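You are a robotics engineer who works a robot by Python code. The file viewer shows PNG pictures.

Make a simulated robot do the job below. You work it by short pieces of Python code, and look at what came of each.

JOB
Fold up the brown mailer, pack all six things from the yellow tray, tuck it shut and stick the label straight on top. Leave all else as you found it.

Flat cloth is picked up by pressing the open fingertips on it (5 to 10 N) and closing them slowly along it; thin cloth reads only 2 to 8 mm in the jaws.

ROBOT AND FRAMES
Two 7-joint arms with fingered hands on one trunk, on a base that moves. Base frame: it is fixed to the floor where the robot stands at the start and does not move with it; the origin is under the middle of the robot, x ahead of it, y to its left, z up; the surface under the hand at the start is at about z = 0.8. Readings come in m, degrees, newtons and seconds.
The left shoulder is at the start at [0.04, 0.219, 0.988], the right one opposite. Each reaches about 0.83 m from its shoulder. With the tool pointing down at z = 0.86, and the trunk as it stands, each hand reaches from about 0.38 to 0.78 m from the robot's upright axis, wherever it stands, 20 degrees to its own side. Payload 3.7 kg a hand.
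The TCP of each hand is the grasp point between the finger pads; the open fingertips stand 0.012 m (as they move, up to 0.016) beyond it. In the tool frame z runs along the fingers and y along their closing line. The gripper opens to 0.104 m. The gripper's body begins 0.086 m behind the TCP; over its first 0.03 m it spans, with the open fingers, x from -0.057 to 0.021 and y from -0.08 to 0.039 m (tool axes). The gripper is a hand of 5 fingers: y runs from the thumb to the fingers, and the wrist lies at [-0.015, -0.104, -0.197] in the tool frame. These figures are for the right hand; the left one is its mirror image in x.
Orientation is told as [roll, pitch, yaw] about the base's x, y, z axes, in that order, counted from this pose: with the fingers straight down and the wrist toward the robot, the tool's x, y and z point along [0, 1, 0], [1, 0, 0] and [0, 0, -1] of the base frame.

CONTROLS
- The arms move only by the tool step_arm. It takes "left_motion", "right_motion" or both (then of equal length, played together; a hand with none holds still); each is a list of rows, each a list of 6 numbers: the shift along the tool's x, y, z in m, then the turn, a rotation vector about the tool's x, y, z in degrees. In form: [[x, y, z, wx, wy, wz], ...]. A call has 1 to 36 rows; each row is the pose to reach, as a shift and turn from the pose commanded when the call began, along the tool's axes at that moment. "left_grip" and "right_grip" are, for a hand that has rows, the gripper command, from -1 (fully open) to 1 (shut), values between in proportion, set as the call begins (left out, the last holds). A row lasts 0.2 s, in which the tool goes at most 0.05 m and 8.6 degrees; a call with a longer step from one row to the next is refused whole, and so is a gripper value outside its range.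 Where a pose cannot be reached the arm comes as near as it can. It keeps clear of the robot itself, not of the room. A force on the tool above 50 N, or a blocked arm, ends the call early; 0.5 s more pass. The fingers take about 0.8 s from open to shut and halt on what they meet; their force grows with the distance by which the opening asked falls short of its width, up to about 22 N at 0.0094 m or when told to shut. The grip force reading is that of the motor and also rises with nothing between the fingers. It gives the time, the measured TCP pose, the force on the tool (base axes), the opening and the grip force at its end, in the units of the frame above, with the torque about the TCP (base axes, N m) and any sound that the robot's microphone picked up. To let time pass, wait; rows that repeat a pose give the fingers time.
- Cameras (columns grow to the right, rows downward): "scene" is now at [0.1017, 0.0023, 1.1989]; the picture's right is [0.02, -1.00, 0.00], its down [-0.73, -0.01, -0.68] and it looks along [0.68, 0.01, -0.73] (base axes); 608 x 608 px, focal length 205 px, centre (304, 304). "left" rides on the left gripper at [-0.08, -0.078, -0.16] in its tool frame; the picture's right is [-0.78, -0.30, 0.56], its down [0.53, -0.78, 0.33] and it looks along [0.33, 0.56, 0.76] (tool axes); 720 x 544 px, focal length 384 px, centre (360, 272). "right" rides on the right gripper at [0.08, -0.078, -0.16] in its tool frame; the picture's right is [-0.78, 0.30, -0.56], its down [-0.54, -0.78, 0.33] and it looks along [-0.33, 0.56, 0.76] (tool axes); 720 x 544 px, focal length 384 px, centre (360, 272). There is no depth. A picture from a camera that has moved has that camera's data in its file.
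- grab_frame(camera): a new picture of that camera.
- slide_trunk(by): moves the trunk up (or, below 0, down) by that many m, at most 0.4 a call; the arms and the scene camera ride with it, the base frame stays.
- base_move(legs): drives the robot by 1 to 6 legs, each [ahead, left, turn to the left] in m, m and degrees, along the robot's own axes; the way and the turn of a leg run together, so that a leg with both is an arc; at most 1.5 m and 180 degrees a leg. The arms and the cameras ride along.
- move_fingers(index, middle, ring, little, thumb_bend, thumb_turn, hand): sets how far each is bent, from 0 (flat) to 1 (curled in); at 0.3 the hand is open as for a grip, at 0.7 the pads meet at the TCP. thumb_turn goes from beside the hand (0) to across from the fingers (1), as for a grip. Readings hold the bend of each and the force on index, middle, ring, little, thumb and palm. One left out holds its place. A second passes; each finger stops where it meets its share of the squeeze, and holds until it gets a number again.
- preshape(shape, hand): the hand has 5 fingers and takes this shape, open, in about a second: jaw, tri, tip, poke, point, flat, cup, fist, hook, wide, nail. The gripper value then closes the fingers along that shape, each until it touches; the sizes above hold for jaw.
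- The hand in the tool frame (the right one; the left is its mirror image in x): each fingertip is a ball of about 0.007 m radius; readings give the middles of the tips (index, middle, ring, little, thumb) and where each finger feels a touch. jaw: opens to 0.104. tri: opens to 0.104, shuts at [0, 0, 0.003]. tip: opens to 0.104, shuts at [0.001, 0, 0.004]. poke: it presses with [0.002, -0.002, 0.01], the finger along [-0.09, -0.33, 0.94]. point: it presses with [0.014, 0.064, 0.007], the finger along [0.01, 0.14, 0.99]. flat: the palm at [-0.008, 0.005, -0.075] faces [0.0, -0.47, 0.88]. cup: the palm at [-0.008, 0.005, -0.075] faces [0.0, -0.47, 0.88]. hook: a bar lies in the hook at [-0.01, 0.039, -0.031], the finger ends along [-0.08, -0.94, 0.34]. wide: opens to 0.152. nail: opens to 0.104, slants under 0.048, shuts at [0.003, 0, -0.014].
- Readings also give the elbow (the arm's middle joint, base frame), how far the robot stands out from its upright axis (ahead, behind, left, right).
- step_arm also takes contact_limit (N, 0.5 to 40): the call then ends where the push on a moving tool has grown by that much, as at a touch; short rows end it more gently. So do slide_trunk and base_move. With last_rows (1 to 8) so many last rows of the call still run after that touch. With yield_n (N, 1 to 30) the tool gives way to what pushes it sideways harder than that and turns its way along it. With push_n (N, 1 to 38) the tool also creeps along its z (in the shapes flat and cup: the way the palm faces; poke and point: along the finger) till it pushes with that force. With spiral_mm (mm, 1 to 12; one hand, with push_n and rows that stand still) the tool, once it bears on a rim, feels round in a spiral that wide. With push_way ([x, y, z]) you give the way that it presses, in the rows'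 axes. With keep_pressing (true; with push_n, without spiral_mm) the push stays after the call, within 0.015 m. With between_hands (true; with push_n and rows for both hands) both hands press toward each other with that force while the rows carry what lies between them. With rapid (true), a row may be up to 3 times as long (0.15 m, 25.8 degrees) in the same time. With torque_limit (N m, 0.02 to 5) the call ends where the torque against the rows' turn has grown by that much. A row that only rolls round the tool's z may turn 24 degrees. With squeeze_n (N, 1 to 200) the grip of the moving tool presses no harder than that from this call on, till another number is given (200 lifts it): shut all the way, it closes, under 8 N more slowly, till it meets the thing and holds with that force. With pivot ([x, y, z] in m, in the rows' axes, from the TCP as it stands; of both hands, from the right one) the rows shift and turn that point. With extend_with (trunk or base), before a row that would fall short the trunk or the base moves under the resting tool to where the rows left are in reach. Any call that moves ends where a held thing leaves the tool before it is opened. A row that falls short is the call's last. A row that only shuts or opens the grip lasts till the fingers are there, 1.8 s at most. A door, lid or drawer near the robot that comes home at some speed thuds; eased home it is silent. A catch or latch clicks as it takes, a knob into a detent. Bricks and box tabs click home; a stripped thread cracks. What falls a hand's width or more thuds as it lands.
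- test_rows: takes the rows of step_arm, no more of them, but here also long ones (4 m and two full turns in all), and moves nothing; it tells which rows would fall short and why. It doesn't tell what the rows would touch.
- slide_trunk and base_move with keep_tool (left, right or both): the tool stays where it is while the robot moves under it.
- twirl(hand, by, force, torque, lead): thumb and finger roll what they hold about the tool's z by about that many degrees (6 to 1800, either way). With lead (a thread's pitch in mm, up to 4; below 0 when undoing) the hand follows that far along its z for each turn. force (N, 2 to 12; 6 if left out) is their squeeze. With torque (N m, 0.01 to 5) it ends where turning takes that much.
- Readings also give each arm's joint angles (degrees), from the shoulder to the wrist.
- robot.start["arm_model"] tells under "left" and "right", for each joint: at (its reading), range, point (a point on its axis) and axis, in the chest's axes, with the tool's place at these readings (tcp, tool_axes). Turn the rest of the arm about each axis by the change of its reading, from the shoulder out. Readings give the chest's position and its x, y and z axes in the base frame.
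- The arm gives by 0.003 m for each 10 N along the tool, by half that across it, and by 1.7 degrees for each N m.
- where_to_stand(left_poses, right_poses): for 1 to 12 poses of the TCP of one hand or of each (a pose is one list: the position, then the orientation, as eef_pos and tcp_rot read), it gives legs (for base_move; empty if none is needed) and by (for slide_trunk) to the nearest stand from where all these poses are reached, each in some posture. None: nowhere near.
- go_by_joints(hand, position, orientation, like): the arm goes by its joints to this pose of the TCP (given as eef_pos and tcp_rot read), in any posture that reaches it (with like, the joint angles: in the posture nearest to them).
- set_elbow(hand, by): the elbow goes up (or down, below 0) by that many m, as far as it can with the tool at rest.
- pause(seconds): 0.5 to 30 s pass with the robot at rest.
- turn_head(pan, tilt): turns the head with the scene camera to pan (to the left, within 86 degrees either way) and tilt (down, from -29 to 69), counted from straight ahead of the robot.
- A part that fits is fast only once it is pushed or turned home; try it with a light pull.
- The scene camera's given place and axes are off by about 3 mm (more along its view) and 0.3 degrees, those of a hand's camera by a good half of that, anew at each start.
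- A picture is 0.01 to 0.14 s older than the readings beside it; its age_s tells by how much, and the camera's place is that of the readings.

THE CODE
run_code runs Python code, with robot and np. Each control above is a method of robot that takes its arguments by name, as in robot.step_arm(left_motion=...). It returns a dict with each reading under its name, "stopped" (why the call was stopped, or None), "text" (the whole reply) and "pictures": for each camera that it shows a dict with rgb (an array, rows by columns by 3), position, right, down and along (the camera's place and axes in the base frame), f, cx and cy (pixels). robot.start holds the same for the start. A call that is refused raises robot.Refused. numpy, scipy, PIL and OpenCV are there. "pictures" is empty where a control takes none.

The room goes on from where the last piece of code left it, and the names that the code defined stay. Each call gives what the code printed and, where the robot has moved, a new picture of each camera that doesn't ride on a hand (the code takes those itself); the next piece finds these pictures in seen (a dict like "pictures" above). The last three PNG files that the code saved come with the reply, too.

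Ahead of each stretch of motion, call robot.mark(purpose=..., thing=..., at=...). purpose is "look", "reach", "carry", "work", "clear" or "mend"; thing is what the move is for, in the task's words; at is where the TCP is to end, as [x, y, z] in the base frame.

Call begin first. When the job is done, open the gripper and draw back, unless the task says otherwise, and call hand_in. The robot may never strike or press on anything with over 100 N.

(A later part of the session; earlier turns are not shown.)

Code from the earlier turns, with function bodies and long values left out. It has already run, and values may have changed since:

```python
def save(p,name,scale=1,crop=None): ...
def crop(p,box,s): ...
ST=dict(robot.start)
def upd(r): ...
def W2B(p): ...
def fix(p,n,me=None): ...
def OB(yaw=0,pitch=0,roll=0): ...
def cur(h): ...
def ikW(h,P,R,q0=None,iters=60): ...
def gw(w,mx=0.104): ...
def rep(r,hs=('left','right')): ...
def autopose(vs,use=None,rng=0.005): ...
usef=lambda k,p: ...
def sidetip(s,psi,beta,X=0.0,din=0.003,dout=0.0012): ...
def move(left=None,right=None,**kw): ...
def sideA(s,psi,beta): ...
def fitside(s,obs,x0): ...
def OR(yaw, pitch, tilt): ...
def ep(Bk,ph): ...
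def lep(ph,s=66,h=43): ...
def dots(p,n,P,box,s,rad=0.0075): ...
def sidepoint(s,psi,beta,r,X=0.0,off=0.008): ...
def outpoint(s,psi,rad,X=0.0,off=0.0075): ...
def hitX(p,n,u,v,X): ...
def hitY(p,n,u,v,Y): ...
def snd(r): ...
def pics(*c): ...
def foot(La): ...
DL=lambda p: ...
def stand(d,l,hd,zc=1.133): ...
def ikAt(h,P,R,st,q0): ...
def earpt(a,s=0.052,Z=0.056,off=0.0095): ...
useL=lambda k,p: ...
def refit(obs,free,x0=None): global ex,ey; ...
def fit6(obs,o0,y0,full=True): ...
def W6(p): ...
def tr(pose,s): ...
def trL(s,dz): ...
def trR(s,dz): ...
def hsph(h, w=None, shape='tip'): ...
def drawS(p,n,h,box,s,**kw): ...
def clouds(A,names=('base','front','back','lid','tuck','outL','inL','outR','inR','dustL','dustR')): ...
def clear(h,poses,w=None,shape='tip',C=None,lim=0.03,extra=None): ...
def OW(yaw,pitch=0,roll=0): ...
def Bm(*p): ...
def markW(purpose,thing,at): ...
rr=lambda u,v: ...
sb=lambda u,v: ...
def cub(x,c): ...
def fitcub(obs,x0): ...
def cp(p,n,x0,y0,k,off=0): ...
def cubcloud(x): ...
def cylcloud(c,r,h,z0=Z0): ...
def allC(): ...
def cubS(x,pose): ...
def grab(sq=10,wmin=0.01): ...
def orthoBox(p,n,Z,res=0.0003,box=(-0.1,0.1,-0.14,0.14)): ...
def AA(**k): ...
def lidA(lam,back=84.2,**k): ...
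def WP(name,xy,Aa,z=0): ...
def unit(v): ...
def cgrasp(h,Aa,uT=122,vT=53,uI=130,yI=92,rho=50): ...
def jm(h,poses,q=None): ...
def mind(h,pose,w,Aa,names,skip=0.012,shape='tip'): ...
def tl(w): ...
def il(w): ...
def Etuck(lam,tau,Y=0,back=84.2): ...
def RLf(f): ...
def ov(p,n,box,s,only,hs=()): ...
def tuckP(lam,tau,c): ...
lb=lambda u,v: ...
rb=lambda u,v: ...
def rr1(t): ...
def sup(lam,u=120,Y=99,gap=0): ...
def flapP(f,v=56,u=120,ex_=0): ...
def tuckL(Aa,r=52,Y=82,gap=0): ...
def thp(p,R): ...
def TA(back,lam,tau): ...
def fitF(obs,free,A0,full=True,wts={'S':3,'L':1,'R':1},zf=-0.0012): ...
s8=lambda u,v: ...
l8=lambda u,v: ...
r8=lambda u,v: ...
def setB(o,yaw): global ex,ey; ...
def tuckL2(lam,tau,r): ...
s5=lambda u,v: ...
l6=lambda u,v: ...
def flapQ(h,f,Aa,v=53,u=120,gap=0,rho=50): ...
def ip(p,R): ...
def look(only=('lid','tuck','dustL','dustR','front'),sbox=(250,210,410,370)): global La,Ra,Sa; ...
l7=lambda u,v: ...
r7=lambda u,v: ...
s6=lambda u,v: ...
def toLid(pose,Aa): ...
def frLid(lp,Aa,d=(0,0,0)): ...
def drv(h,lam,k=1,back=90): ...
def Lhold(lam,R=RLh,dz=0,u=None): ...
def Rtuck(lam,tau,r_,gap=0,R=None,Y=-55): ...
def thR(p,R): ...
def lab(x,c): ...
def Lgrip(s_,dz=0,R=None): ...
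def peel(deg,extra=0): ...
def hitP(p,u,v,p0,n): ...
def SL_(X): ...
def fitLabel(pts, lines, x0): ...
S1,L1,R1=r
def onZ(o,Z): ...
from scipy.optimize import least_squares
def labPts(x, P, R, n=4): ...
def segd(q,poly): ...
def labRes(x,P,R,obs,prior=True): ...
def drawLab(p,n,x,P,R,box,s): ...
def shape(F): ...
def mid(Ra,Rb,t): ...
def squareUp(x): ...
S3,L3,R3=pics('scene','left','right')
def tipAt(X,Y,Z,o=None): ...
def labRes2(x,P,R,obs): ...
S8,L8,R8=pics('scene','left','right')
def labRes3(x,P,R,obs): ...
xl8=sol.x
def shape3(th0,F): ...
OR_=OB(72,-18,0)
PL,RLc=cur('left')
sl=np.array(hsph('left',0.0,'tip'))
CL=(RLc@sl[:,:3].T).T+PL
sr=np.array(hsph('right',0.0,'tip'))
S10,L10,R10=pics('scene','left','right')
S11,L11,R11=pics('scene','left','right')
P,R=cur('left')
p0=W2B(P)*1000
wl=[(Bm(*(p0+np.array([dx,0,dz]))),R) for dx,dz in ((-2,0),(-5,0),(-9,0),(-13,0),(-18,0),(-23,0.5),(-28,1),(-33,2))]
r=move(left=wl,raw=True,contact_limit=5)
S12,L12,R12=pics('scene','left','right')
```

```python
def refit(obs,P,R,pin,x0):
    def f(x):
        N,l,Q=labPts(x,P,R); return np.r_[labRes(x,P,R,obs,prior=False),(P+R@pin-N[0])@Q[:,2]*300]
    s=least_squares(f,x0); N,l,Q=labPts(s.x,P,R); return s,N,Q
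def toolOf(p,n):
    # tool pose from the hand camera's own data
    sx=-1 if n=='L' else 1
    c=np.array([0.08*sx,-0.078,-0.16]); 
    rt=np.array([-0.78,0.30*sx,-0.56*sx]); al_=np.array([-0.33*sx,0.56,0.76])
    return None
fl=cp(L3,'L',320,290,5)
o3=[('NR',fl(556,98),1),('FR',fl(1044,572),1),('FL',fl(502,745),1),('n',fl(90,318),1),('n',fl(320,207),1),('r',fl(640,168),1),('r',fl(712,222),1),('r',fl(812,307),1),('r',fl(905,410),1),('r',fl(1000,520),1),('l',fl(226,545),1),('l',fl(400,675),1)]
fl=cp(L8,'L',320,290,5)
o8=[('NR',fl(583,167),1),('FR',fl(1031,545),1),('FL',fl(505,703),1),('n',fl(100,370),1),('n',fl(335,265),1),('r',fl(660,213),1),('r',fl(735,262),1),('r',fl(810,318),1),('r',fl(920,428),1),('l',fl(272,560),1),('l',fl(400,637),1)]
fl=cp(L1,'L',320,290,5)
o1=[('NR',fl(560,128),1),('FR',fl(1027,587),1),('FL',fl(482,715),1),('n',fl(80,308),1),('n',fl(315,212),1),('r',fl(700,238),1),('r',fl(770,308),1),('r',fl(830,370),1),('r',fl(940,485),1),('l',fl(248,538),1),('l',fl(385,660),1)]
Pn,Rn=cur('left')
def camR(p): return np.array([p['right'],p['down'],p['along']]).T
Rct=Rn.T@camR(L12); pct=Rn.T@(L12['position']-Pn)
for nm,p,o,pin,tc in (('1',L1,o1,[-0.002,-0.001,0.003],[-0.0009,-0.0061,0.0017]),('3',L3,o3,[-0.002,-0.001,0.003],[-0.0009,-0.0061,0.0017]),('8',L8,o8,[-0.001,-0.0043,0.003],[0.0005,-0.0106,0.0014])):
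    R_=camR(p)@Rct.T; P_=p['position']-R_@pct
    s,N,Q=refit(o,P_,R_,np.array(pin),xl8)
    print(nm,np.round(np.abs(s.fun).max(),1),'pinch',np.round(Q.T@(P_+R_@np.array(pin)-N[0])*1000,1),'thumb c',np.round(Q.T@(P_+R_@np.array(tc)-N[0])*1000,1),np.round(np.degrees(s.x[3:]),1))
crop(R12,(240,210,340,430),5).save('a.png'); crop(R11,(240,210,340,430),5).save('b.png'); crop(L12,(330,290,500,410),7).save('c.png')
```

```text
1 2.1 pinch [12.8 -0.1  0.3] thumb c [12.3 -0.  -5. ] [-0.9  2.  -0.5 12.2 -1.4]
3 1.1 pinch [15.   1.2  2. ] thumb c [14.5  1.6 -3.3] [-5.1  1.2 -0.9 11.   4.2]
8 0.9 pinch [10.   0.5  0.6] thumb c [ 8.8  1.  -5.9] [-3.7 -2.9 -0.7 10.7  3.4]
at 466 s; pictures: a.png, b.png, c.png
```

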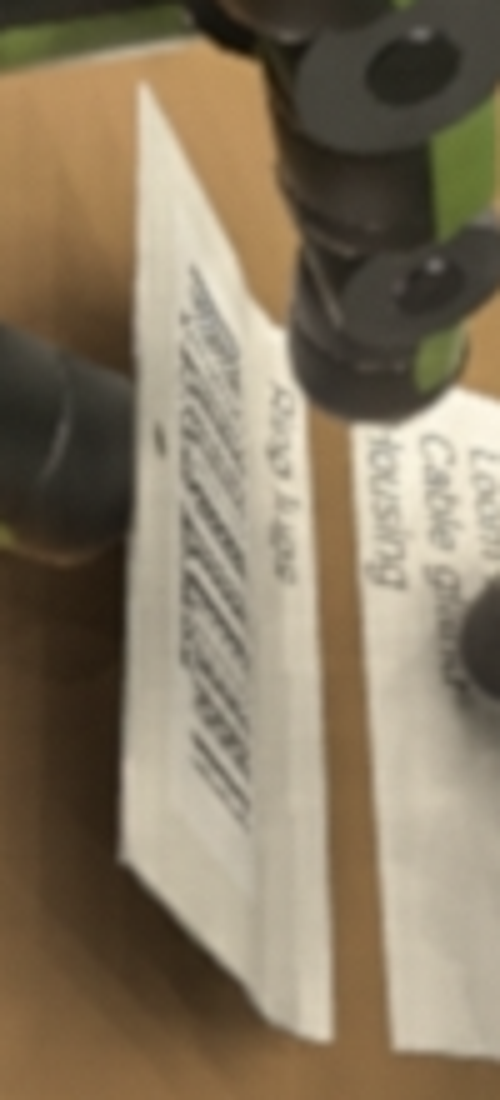

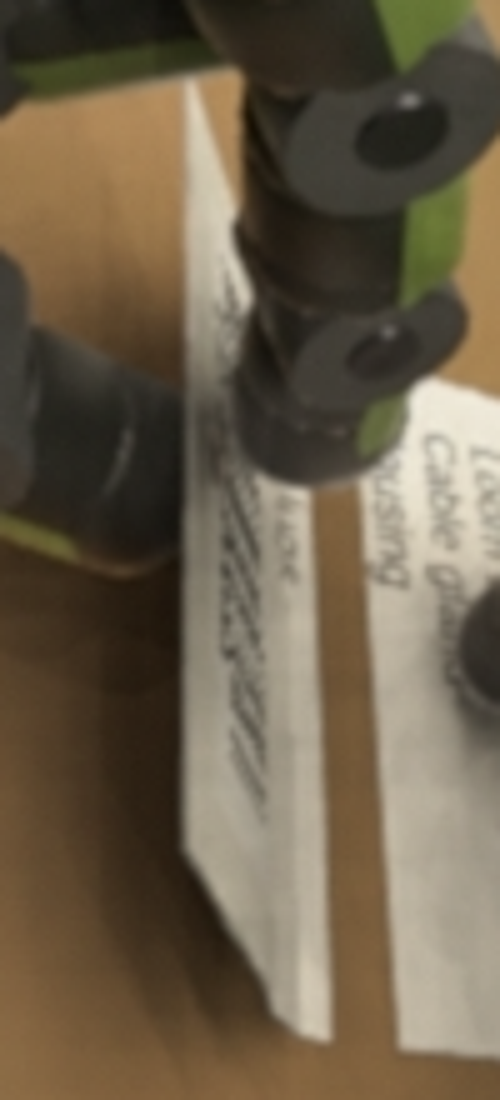

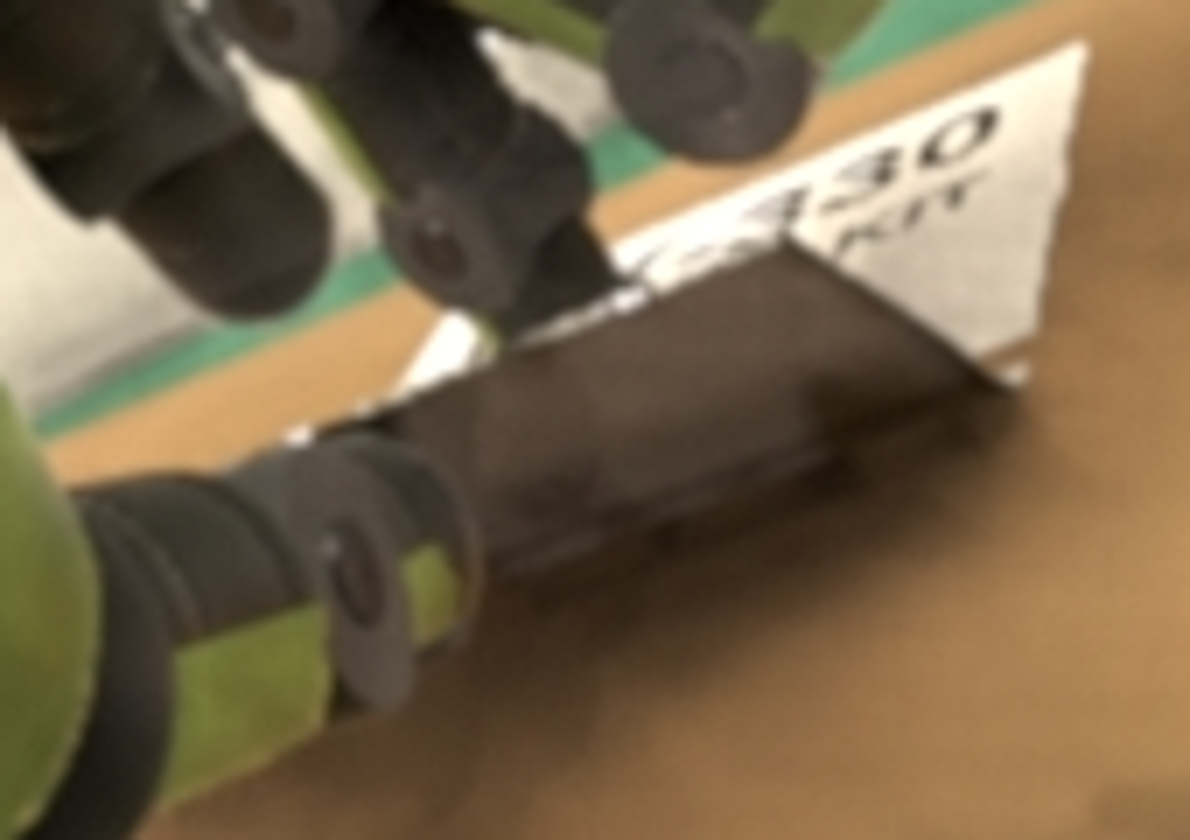

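```python
P,R=cur('left'); p0=W2B(P)*1000
wl=[(Bm(*(p0+np.array([-1.2*i,0,0.15*i]))),R) for i in range(1,15)]
markW('clear','label',wl[-1][0])
r=move(left=wl,raw=True,contact_limit=9)
print(r['stopped'],ST['left_bend'],ST['left_fingertips'],r.get('left_touch'),ST['right_ft_force'])
S13,L13,R13=pics('scene','left','right')
orthoBox(R13,'R',0.074).save('a.png'); save(L13,'b.png',1.5); crop(R13,(220,210,340,430),5).save('c.png')
```

```text
right_still pressing with : 12
   right_touch : [[0.0053, 0.0037, 0.0101], None, None, None, None]
   left joints allow a turn about the tool's z of : [120.0, -30.0]
L t=469.1 B [-62.3  -1.  101.9] rpy [ -8.9 -53.   13.3] F [-0.6 -0.4  0. ] w 0.026 ff [0.0, 0.0, 0.0, 0.0, 0.1, 0.1]
None [0.5, 1.0, 1.0, 1.0, 0.72, 1.0] [[-0.0061, 0.031, 0.0064], [0.0086, -0.003, -0.0585], [0.0251, -0.0044, -0.0651], [0.0349, -0.0061, -0.0699], [-0.0006, -0.0093, 0.0043]] None [0.5, 3.0, 10.0]
at 469 s; pictures: scene, a.png, b.png, c.png
```

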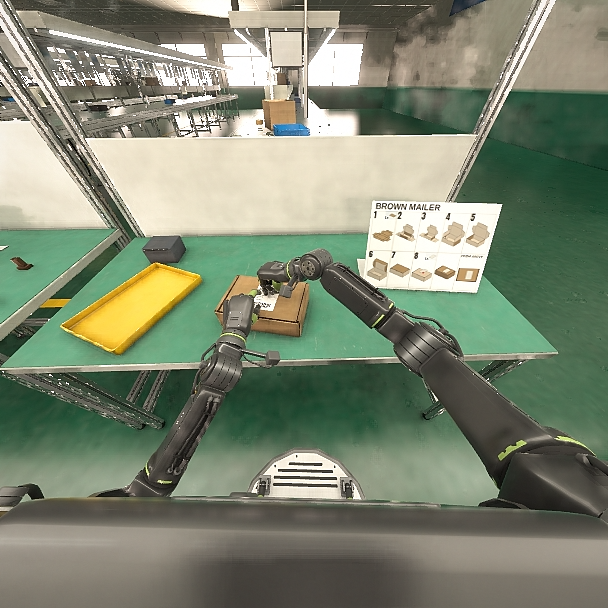

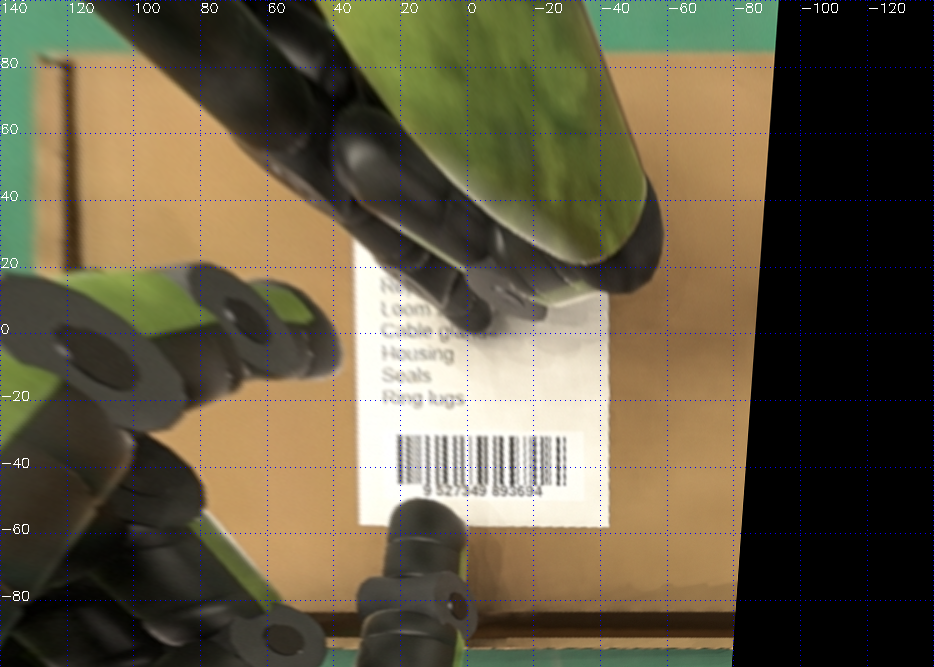

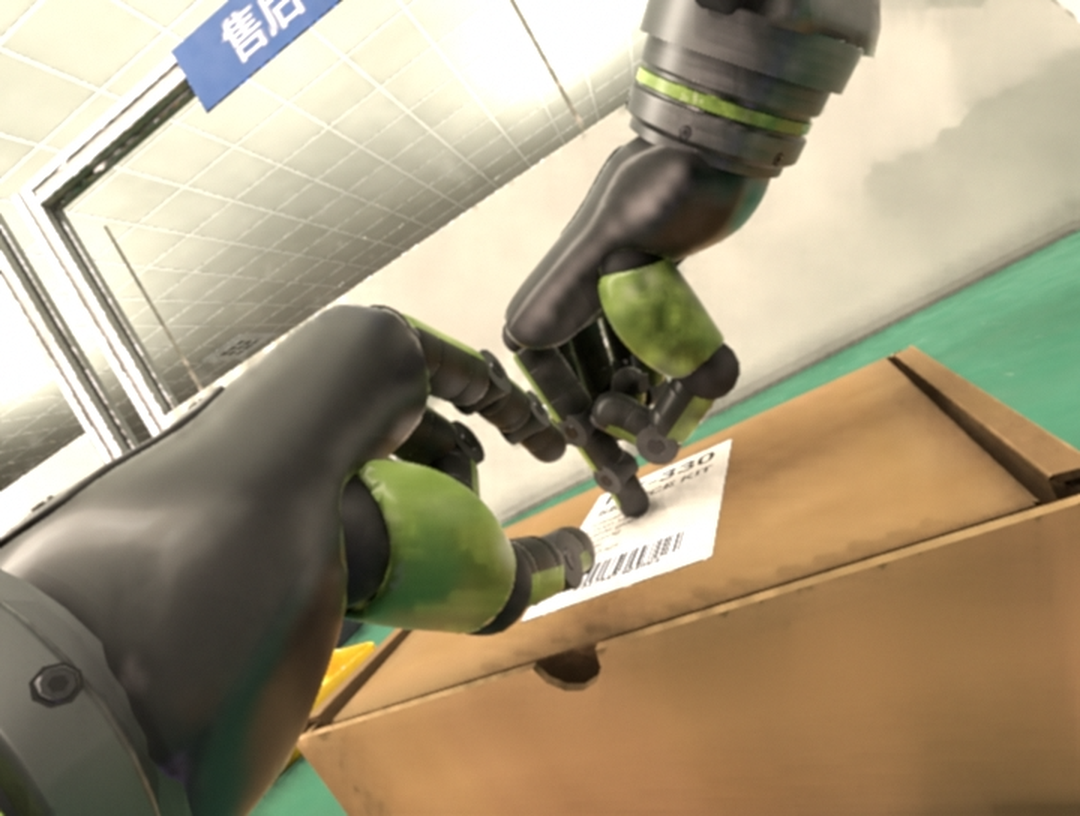

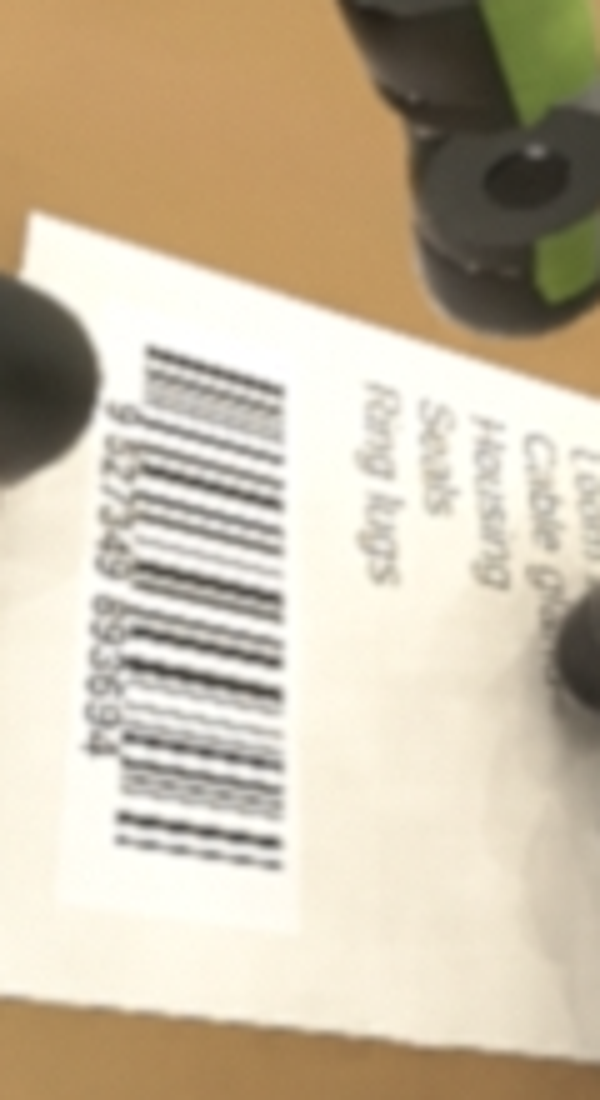

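```python
P,R=cur('left'); p0=W2B(P)*1000
Rend=OB(5,-45,0)
pts=[(-5,1,9),(-14,7,25),(-23,24,44),(-29,54,61),(-31,91,74),(-31,128,82),(-30,158,86),(-29,176,88),(-28,183,88)]
ts=[0,0.04,0.14,0.3,0.5,0.7,0.86,0.96,1]
wl=[(Bm(*(p0+np.array(d))),mid(R,Rend,t)) for d,t in zip(pts,ts)]
rp=[(5,-4,76),(5,-4,81),(4,-4,85),(-1,-4,87),(-11,-4,87),(-23,-4,86),(-33,-4,84),(-38,-4,80.5),(-39,-4,77.5)]
wr=[(tipAt(*p),OR_) for p in rp]
# room between the hands along the way (left camera included)
sl=np.array(hsph('left',0.07,'tip')); sr=np.array(hsph('right',0.0,'tip'))
for (pl,Rl),(pr,Rr) in zip(wl,wr):
    CL=(Rl@sl[:,:3].T).T+pl; CR=(Rr@sr[:,:3].T).T+pr
    d=np.linalg.norm(CL[:,None]-CR[None],axis=2)-sl[:,3][:,None]-sr[:,3][None]; print(round(d.min()*1000),end=' ')
    assert d.min()>0.012
markW('work','label',tipAt(-39,-4,73))
r=move(left=wl,right=wr,raw=True,lg=gw(0.07))
assert r['stopped'] is None
r=robot.step_arm(right_motion=[[0,0,0,0,0,0]]*9,push_n=12); upd(r); rep(r)
S14,L14,R14=pics('scene','left','right')
orthoBox(R14,'R',0.073).save('a.png'); save(L14,'b.png',1.5); save(R14,'c.png',1.5)
```

```text
27 34 46 67 93 122 147 160 166    right_touch : [[0.0049, 0.0011, 0.0097], None, None, None, None]
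   left joints allow a turn about the tool's z of : [30.0, -130.0]
   right joints allow a turn about the tool's z of : [90.0, -80.0]
L t=472.1 B [-89.4 182.5 189.3] rpy [  0.2 -45.1   5. ] F [-0.3 -0.4 -0.6] w 0.0682 ff [0.1, 0.0, 0.1, 0.0, 0.1, 0.0]
R t=472.1 B [-37.3  -6.5  81.1] rpy [  0.2 -16.9  71.8] F [-0.4 -0.5  3.1] w 0.0 ff [3.0, 0.0, 0.0, 0.0, 0.0, 0.0]
   left_mean force : [0.08, -0.2, -0.03]
   right_mean force : [-0.54, -1.75, 10.7]
   right_touch : [[0.0056, 0.0054, 0.0108], None, None, None, None]
   right joints allow a turn about the tool's z of : [90.0, -80.0]
L t=474.4 B [-90.4 182.3 189.8] rpy [  0.3 -45.2   5.1] F [ 0.2  0.7 -0.1] w 0.0682 ff [0.0, 0.0, 0.0, 0.0, 0.0, 0.0]
R t=474.4 B [-37.9  -5.8  80.8] rpy [  0.1 -17.6  72. ] F [-0.2 -2.4 12.7] w 0.0 ff [13.1, 0.0, 0.0, 0.1, 0.1, 0.1]
at 474 s; pictures: scene, a.png, b.png, c.png
```

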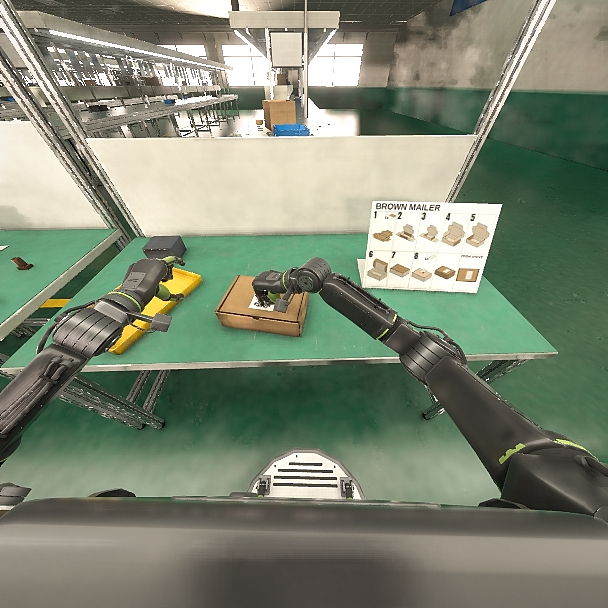

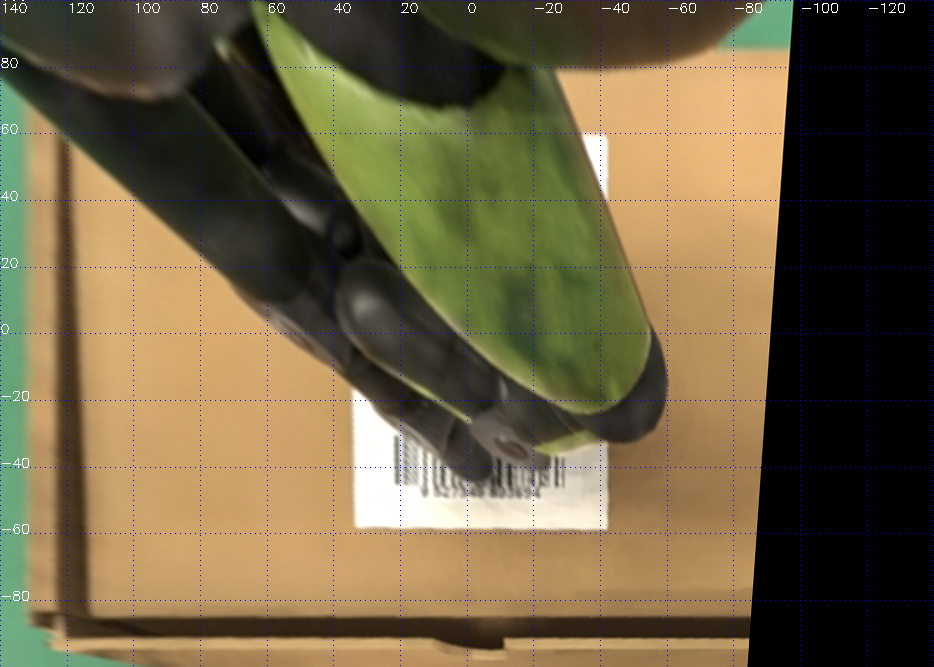

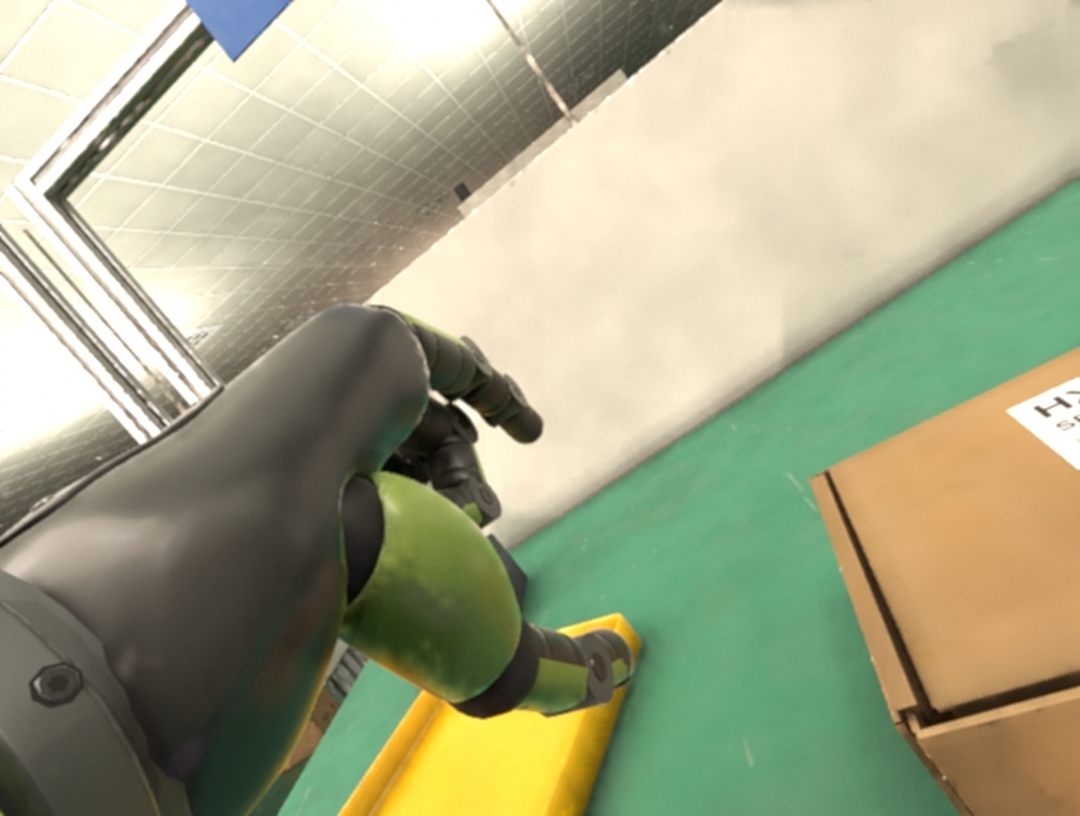

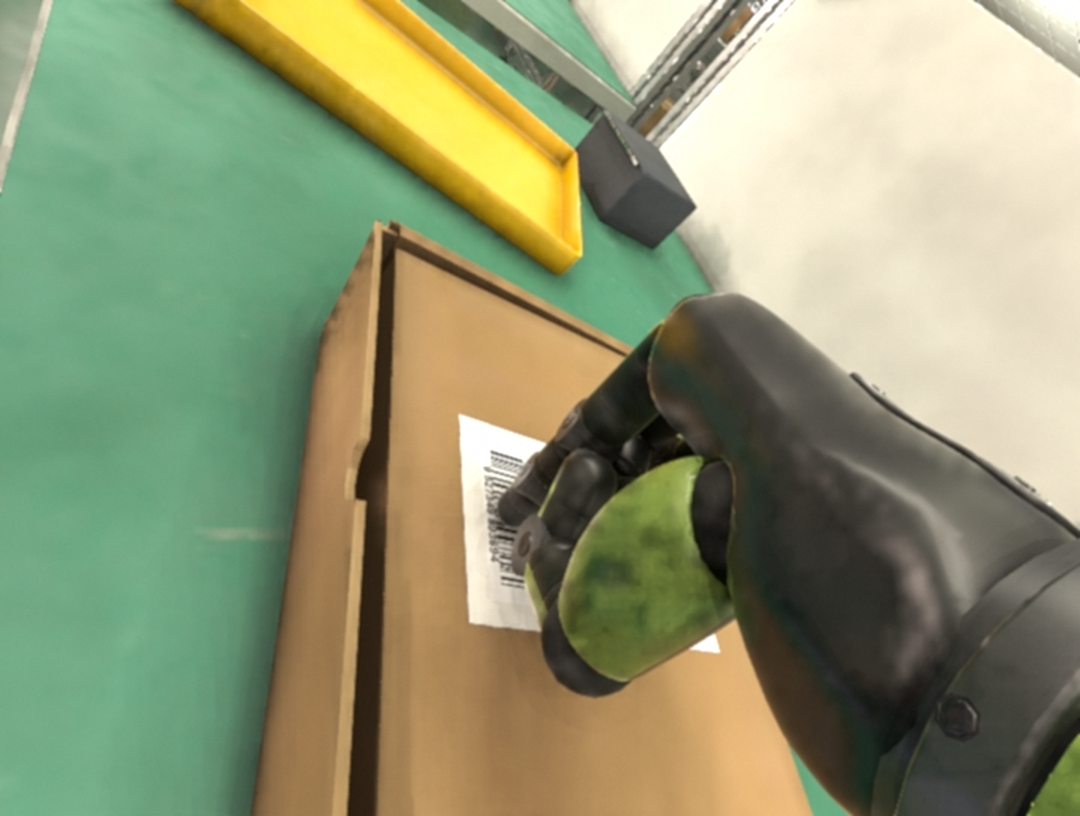

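```python
P,R=cur('right'); p0=W2B(P)*1000
def at(X,Y): return (Bm(X+1.1,Y-1.8,p0[2]+0.8+0.017*(X+39)),R)
markW('work','label',at(-18,-27)[0])
r=move(right=[at(-41,-9),at(-43,-17),at(-42,-24),at(-36,-27),at(-27,-27),at(-18,-27)],raw=True,push_n=7)
S15,L15,R15=pics('scene','left','right')
orthoBox(R15,'R',0.073).save('a.png')
d=np.abs(L15['rgb'].astype(int)-L14['rgb'].astype(int)).sum(2)
from PIL import Image
Image.fromarray(np.clip(d,0,255).astype('uint8')).save('b.png')
```

```text
right_touch : [[0.0055, -0.0003, 0.0093], None, None, None, None]
   right joints allow a turn about the tool's z of : [100.0, -70.0]
R t=476.1 B [-16.9 -28.7  81.7] rpy [  0.1 -17.2  71.9] F [-2.9  0.4  7.8] w 0.0 ff [7.9, 0.0, 0.0, 0.1, 0.1, 0.0]
at 476 s; pictures: scene, a.png, b.png
```

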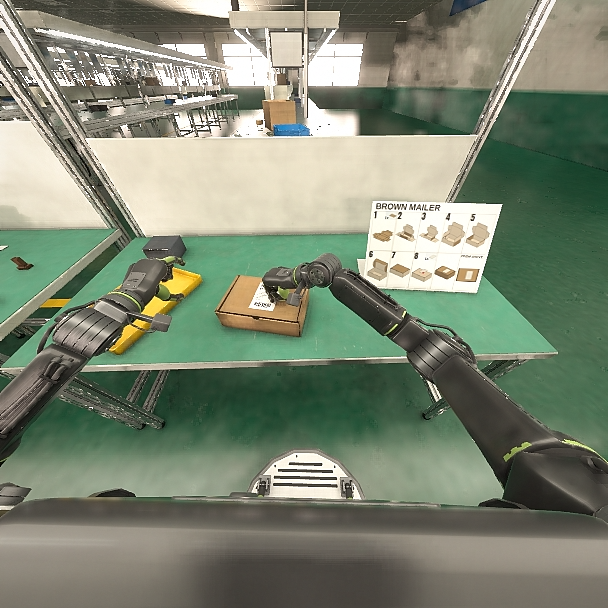

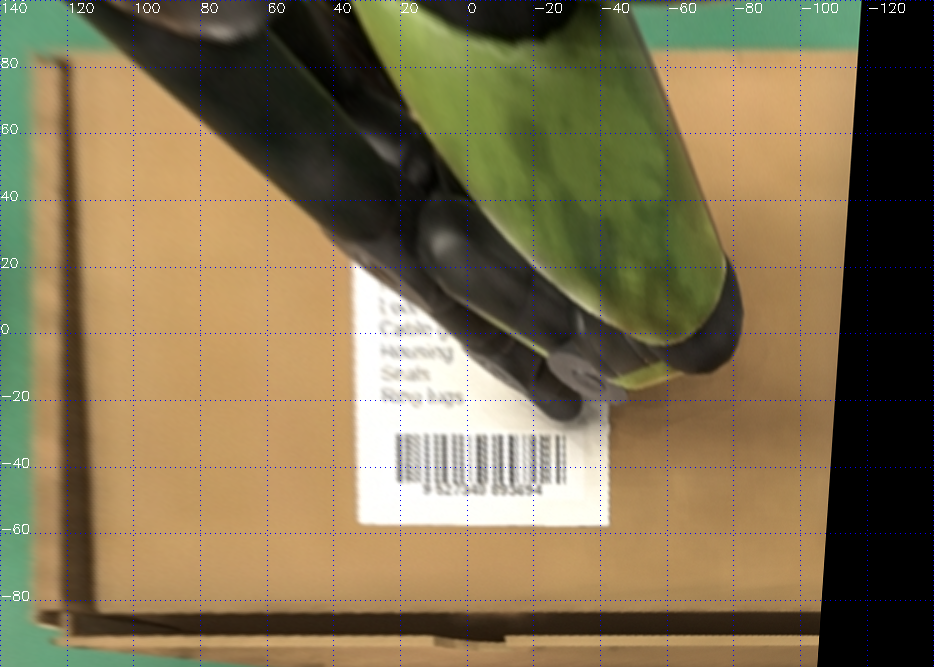

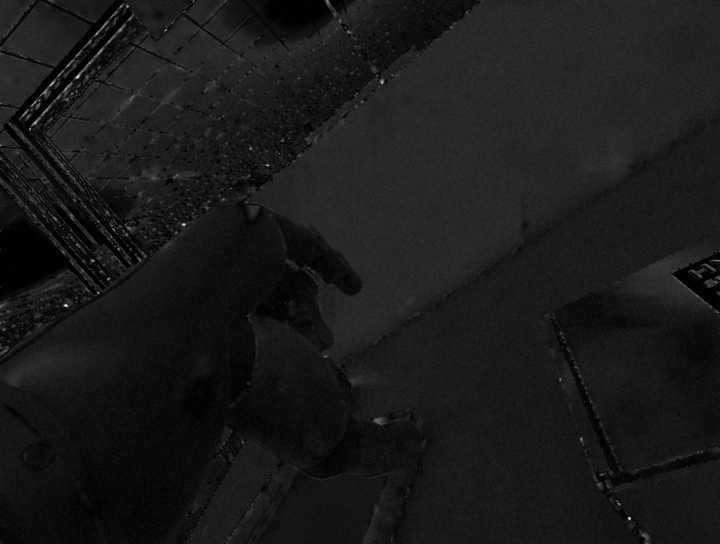

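```python
P,R=cur('right'); p0=W2B(P)*1000
def at(X,Y): return (Bm(X+1.1,Y-1.8,p0[2]+0.017*(X+18)),R)
pts=[(-8,-27),(8,-27),(25,-27),(39,-26),(46,-18),(47,-4),(46,10),(39,19),(24,21),(6,21),(-12,21),(-29,21),(-41,20),(-45,17)]
markW('work','label',at(*pts[-1])[0])
r=move(right=[at(*p) for p in pts],raw=True,push_n=8)
print(r['stopped'])
S16,L16,R16=pics('scene','left','right')
orthoBox(R16,'R',0.073).save('a.png')
```

```text
right_touch : [[0.0032, 0.005, 0.0106], None, None, None, None]
   right joints allow a turn about the tool's z of : [80.0, -70.0]
R t=479.3 B [-41.4  16.5  80.4] rpy [ -0.3 -17.7  71.8] F [3.7 2.4 8.7] w 0.0 ff [8.9, 0.0, 0.0, 0.0, 0.1, 0.0]
None
at 479 s; pictures: scene, a.png
```

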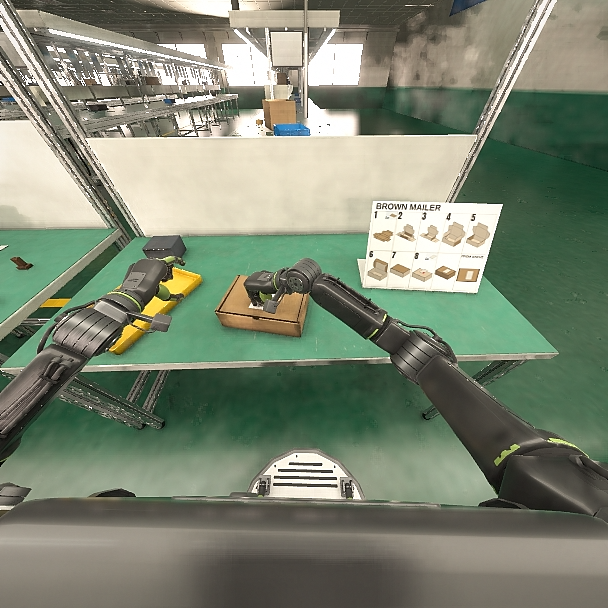

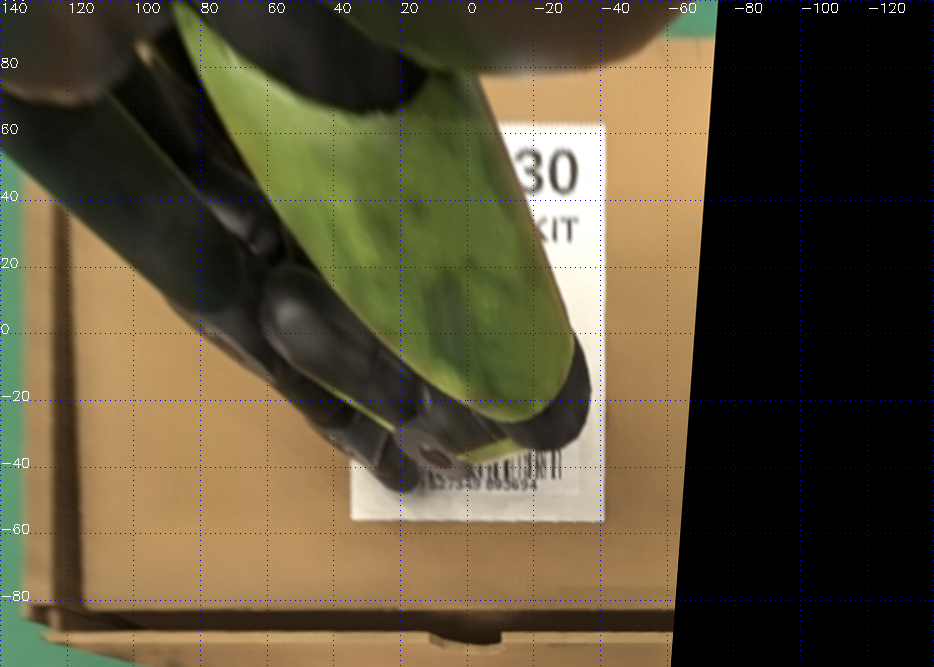

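```python
P,R=cur('right'); p0=W2B(P)*1000
wr=[(Bm(p0[0],p0[1]-2,p0[2]+22),R),(Bm(-40,-40,140),mid(R,OB(70,-15,0),0.5)),(Bm(-35,-200,175),OB(70,-15,0))]
markW('clear','brown mailer',wr[-1][0])
r=move(right=wr,v=0.035)
S17_,L17_,R17_=pics('scene','left','right')
orthoBox(R17_,'R',0.073).save('a.png'); save(R17_,'b.png',1.5); crop(S17_,(200,260,330,350),9).save('c.png')
```

```text
right joints allow a turn about the tool's z of : [200.0, -160.0]
R t=481.9 B [ -34.3 -201.3  171.4] rpy [  0.3 -14.1  70.3] F [ 0.9 -1.4 -0.5] w 0.0 ff [0.0, 0.0, 0.0, 0.0, 0.0, 0.1]
at 482 s; pictures: scene, a.png, b.png, c.png
```

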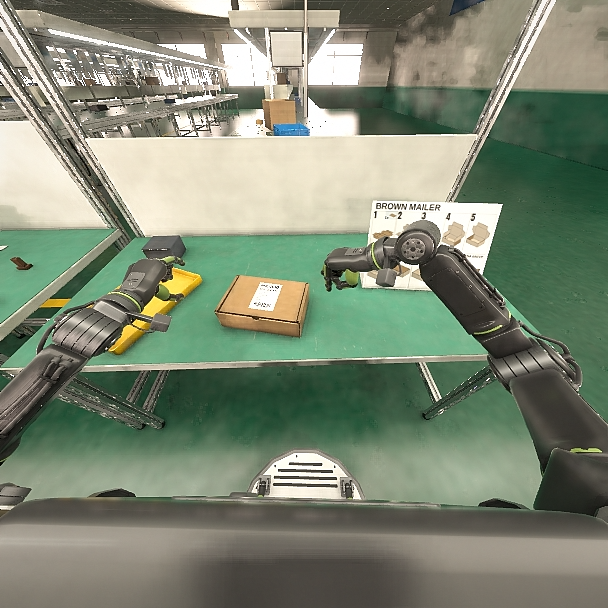

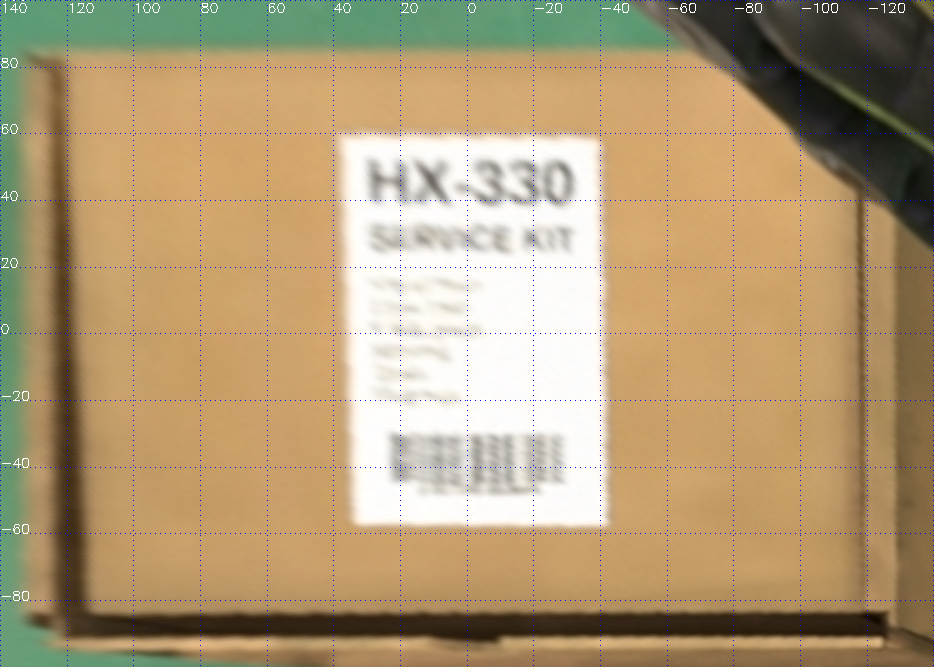

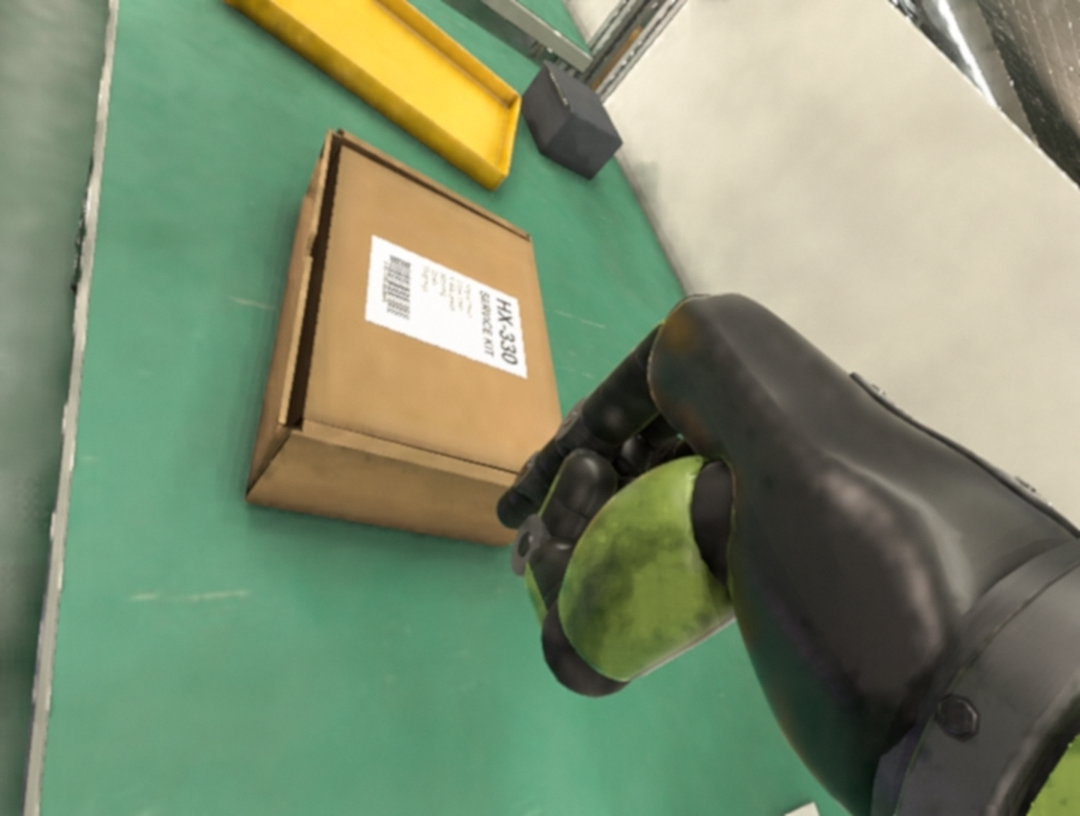

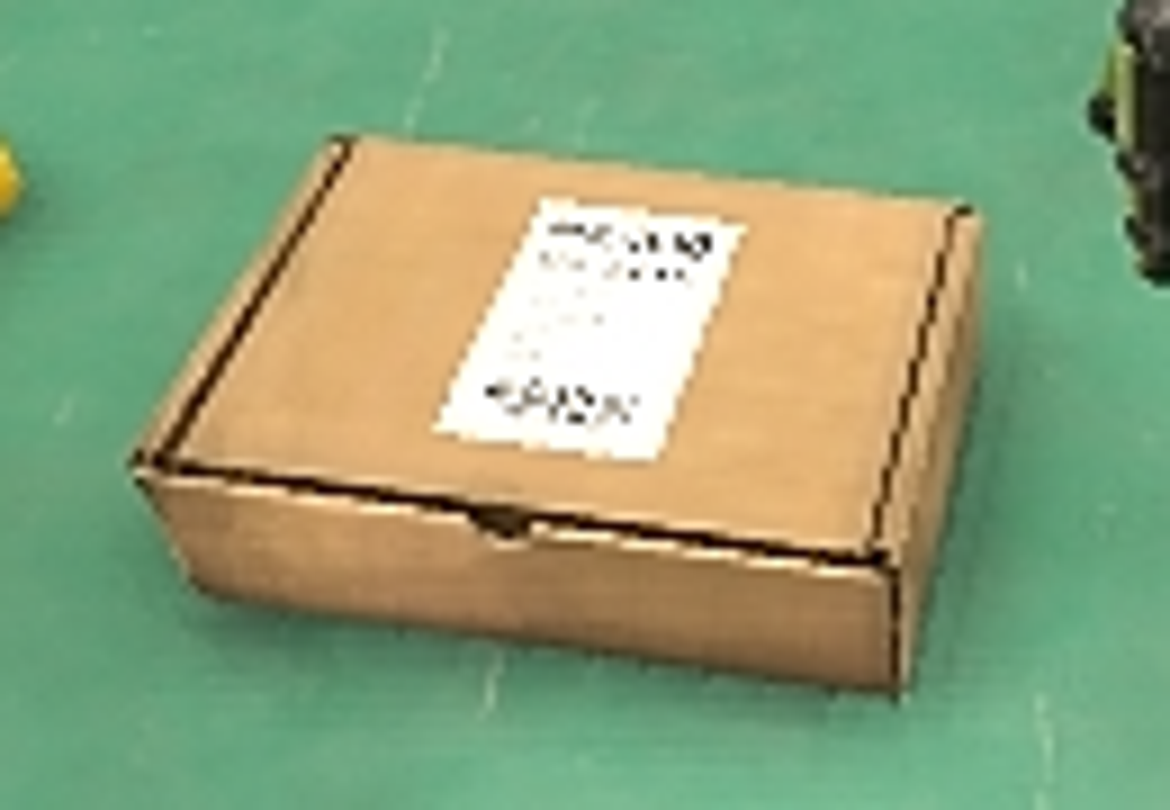

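```python
markW('clear','brown mailer',cur('right')[0])
r=robot.preshape(shape='jaw',hand='right'); upd(r); rep(r)
Sx,Lx,Rx_=pics('scene','left','right')
S0=robot.start['pictures']['scene']
import cv2
def top(p,z,res=0.0015):
    F=fix(p,'S'); xs=np.arange(0.95,0.1,-res); ys=np.arange(0.95,-0.6,-res)
    X,Y=np.meshgrid(xs,ys,indexing='ij'); D=np.stack([X,Y,np.full_like(X,z)],-1)-F['position']
    w=D@F['along']; u=F['cx']+F['f']*(D@F['right'])/w; v=F['cy']+F['f']*(D@F['down'])/w
    return cv2.remap(p['rgb'],u.astype('f4')-0.5,v.astype('f4')-0.5,cv2.INTER_CUBIC)
Image.fromarray(np.vstack([top(S0,0.82),top(Sx,0.82)])).save('a.png')
Image.fromarray(np.vstack([top(S0,0.82),top(S16,0.82),top(S13,0.82)])).save('b.png')
fr=cp(R17_,'R',0,0,1.5)
c=[onZ(fr(*q),z) for q,z in (((373,235),72.3),((365,320),72.3),((527,378),74),((518,298),74))]
lid=[onZ(fr(*q),z) for q,z in (((343,147),72),((305,419),72),((530,238),74.5))]
print(np.round(c,1),np.round(lid,1))
ang=lambda a,b: np.degrees(np.arctan2(*(b-a)[:2]))
print('label near edge',ang(c[1],c[0]),'far edge',ang(c[2],c[3]),'lid front edge',ang(lid[1],lid[0]))
```

```text
L t=482.8 B [-88.2 182.2 189.4] rpy [  0.2 -45.    5.1] F [ 0.5 -0.   0.2] w 0.0682 ff [0.0, 0.0, 0.0, 0.0, 0.0, 0.0]
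R t=482.8 B [ -34.1 -201.4  171.2] rpy [  0.3 -14.1  70.3] F [ 0.1  0.7 -1. ] w 0.0959 ff [0.0, 0.0, 0.0, 0.1, 0.1, 0.0]
[[-56.6  34.9  72.3]
 [-57.5 -41.7  72.3]
 [ 57.6 -40.1  74. ]
 [ 59.3  38.5  74. ]] [[ -82.8  113.6   72. ]
 [ -82.5 -118.4   72. ]
 [  82.1  124.8   74.5]]
label near edge 0.6496316603695038 far edge 1.2105333611758753 lid front edge -0.0921634052344308
at 483 s; pictures: scene, a.png, b.png
```

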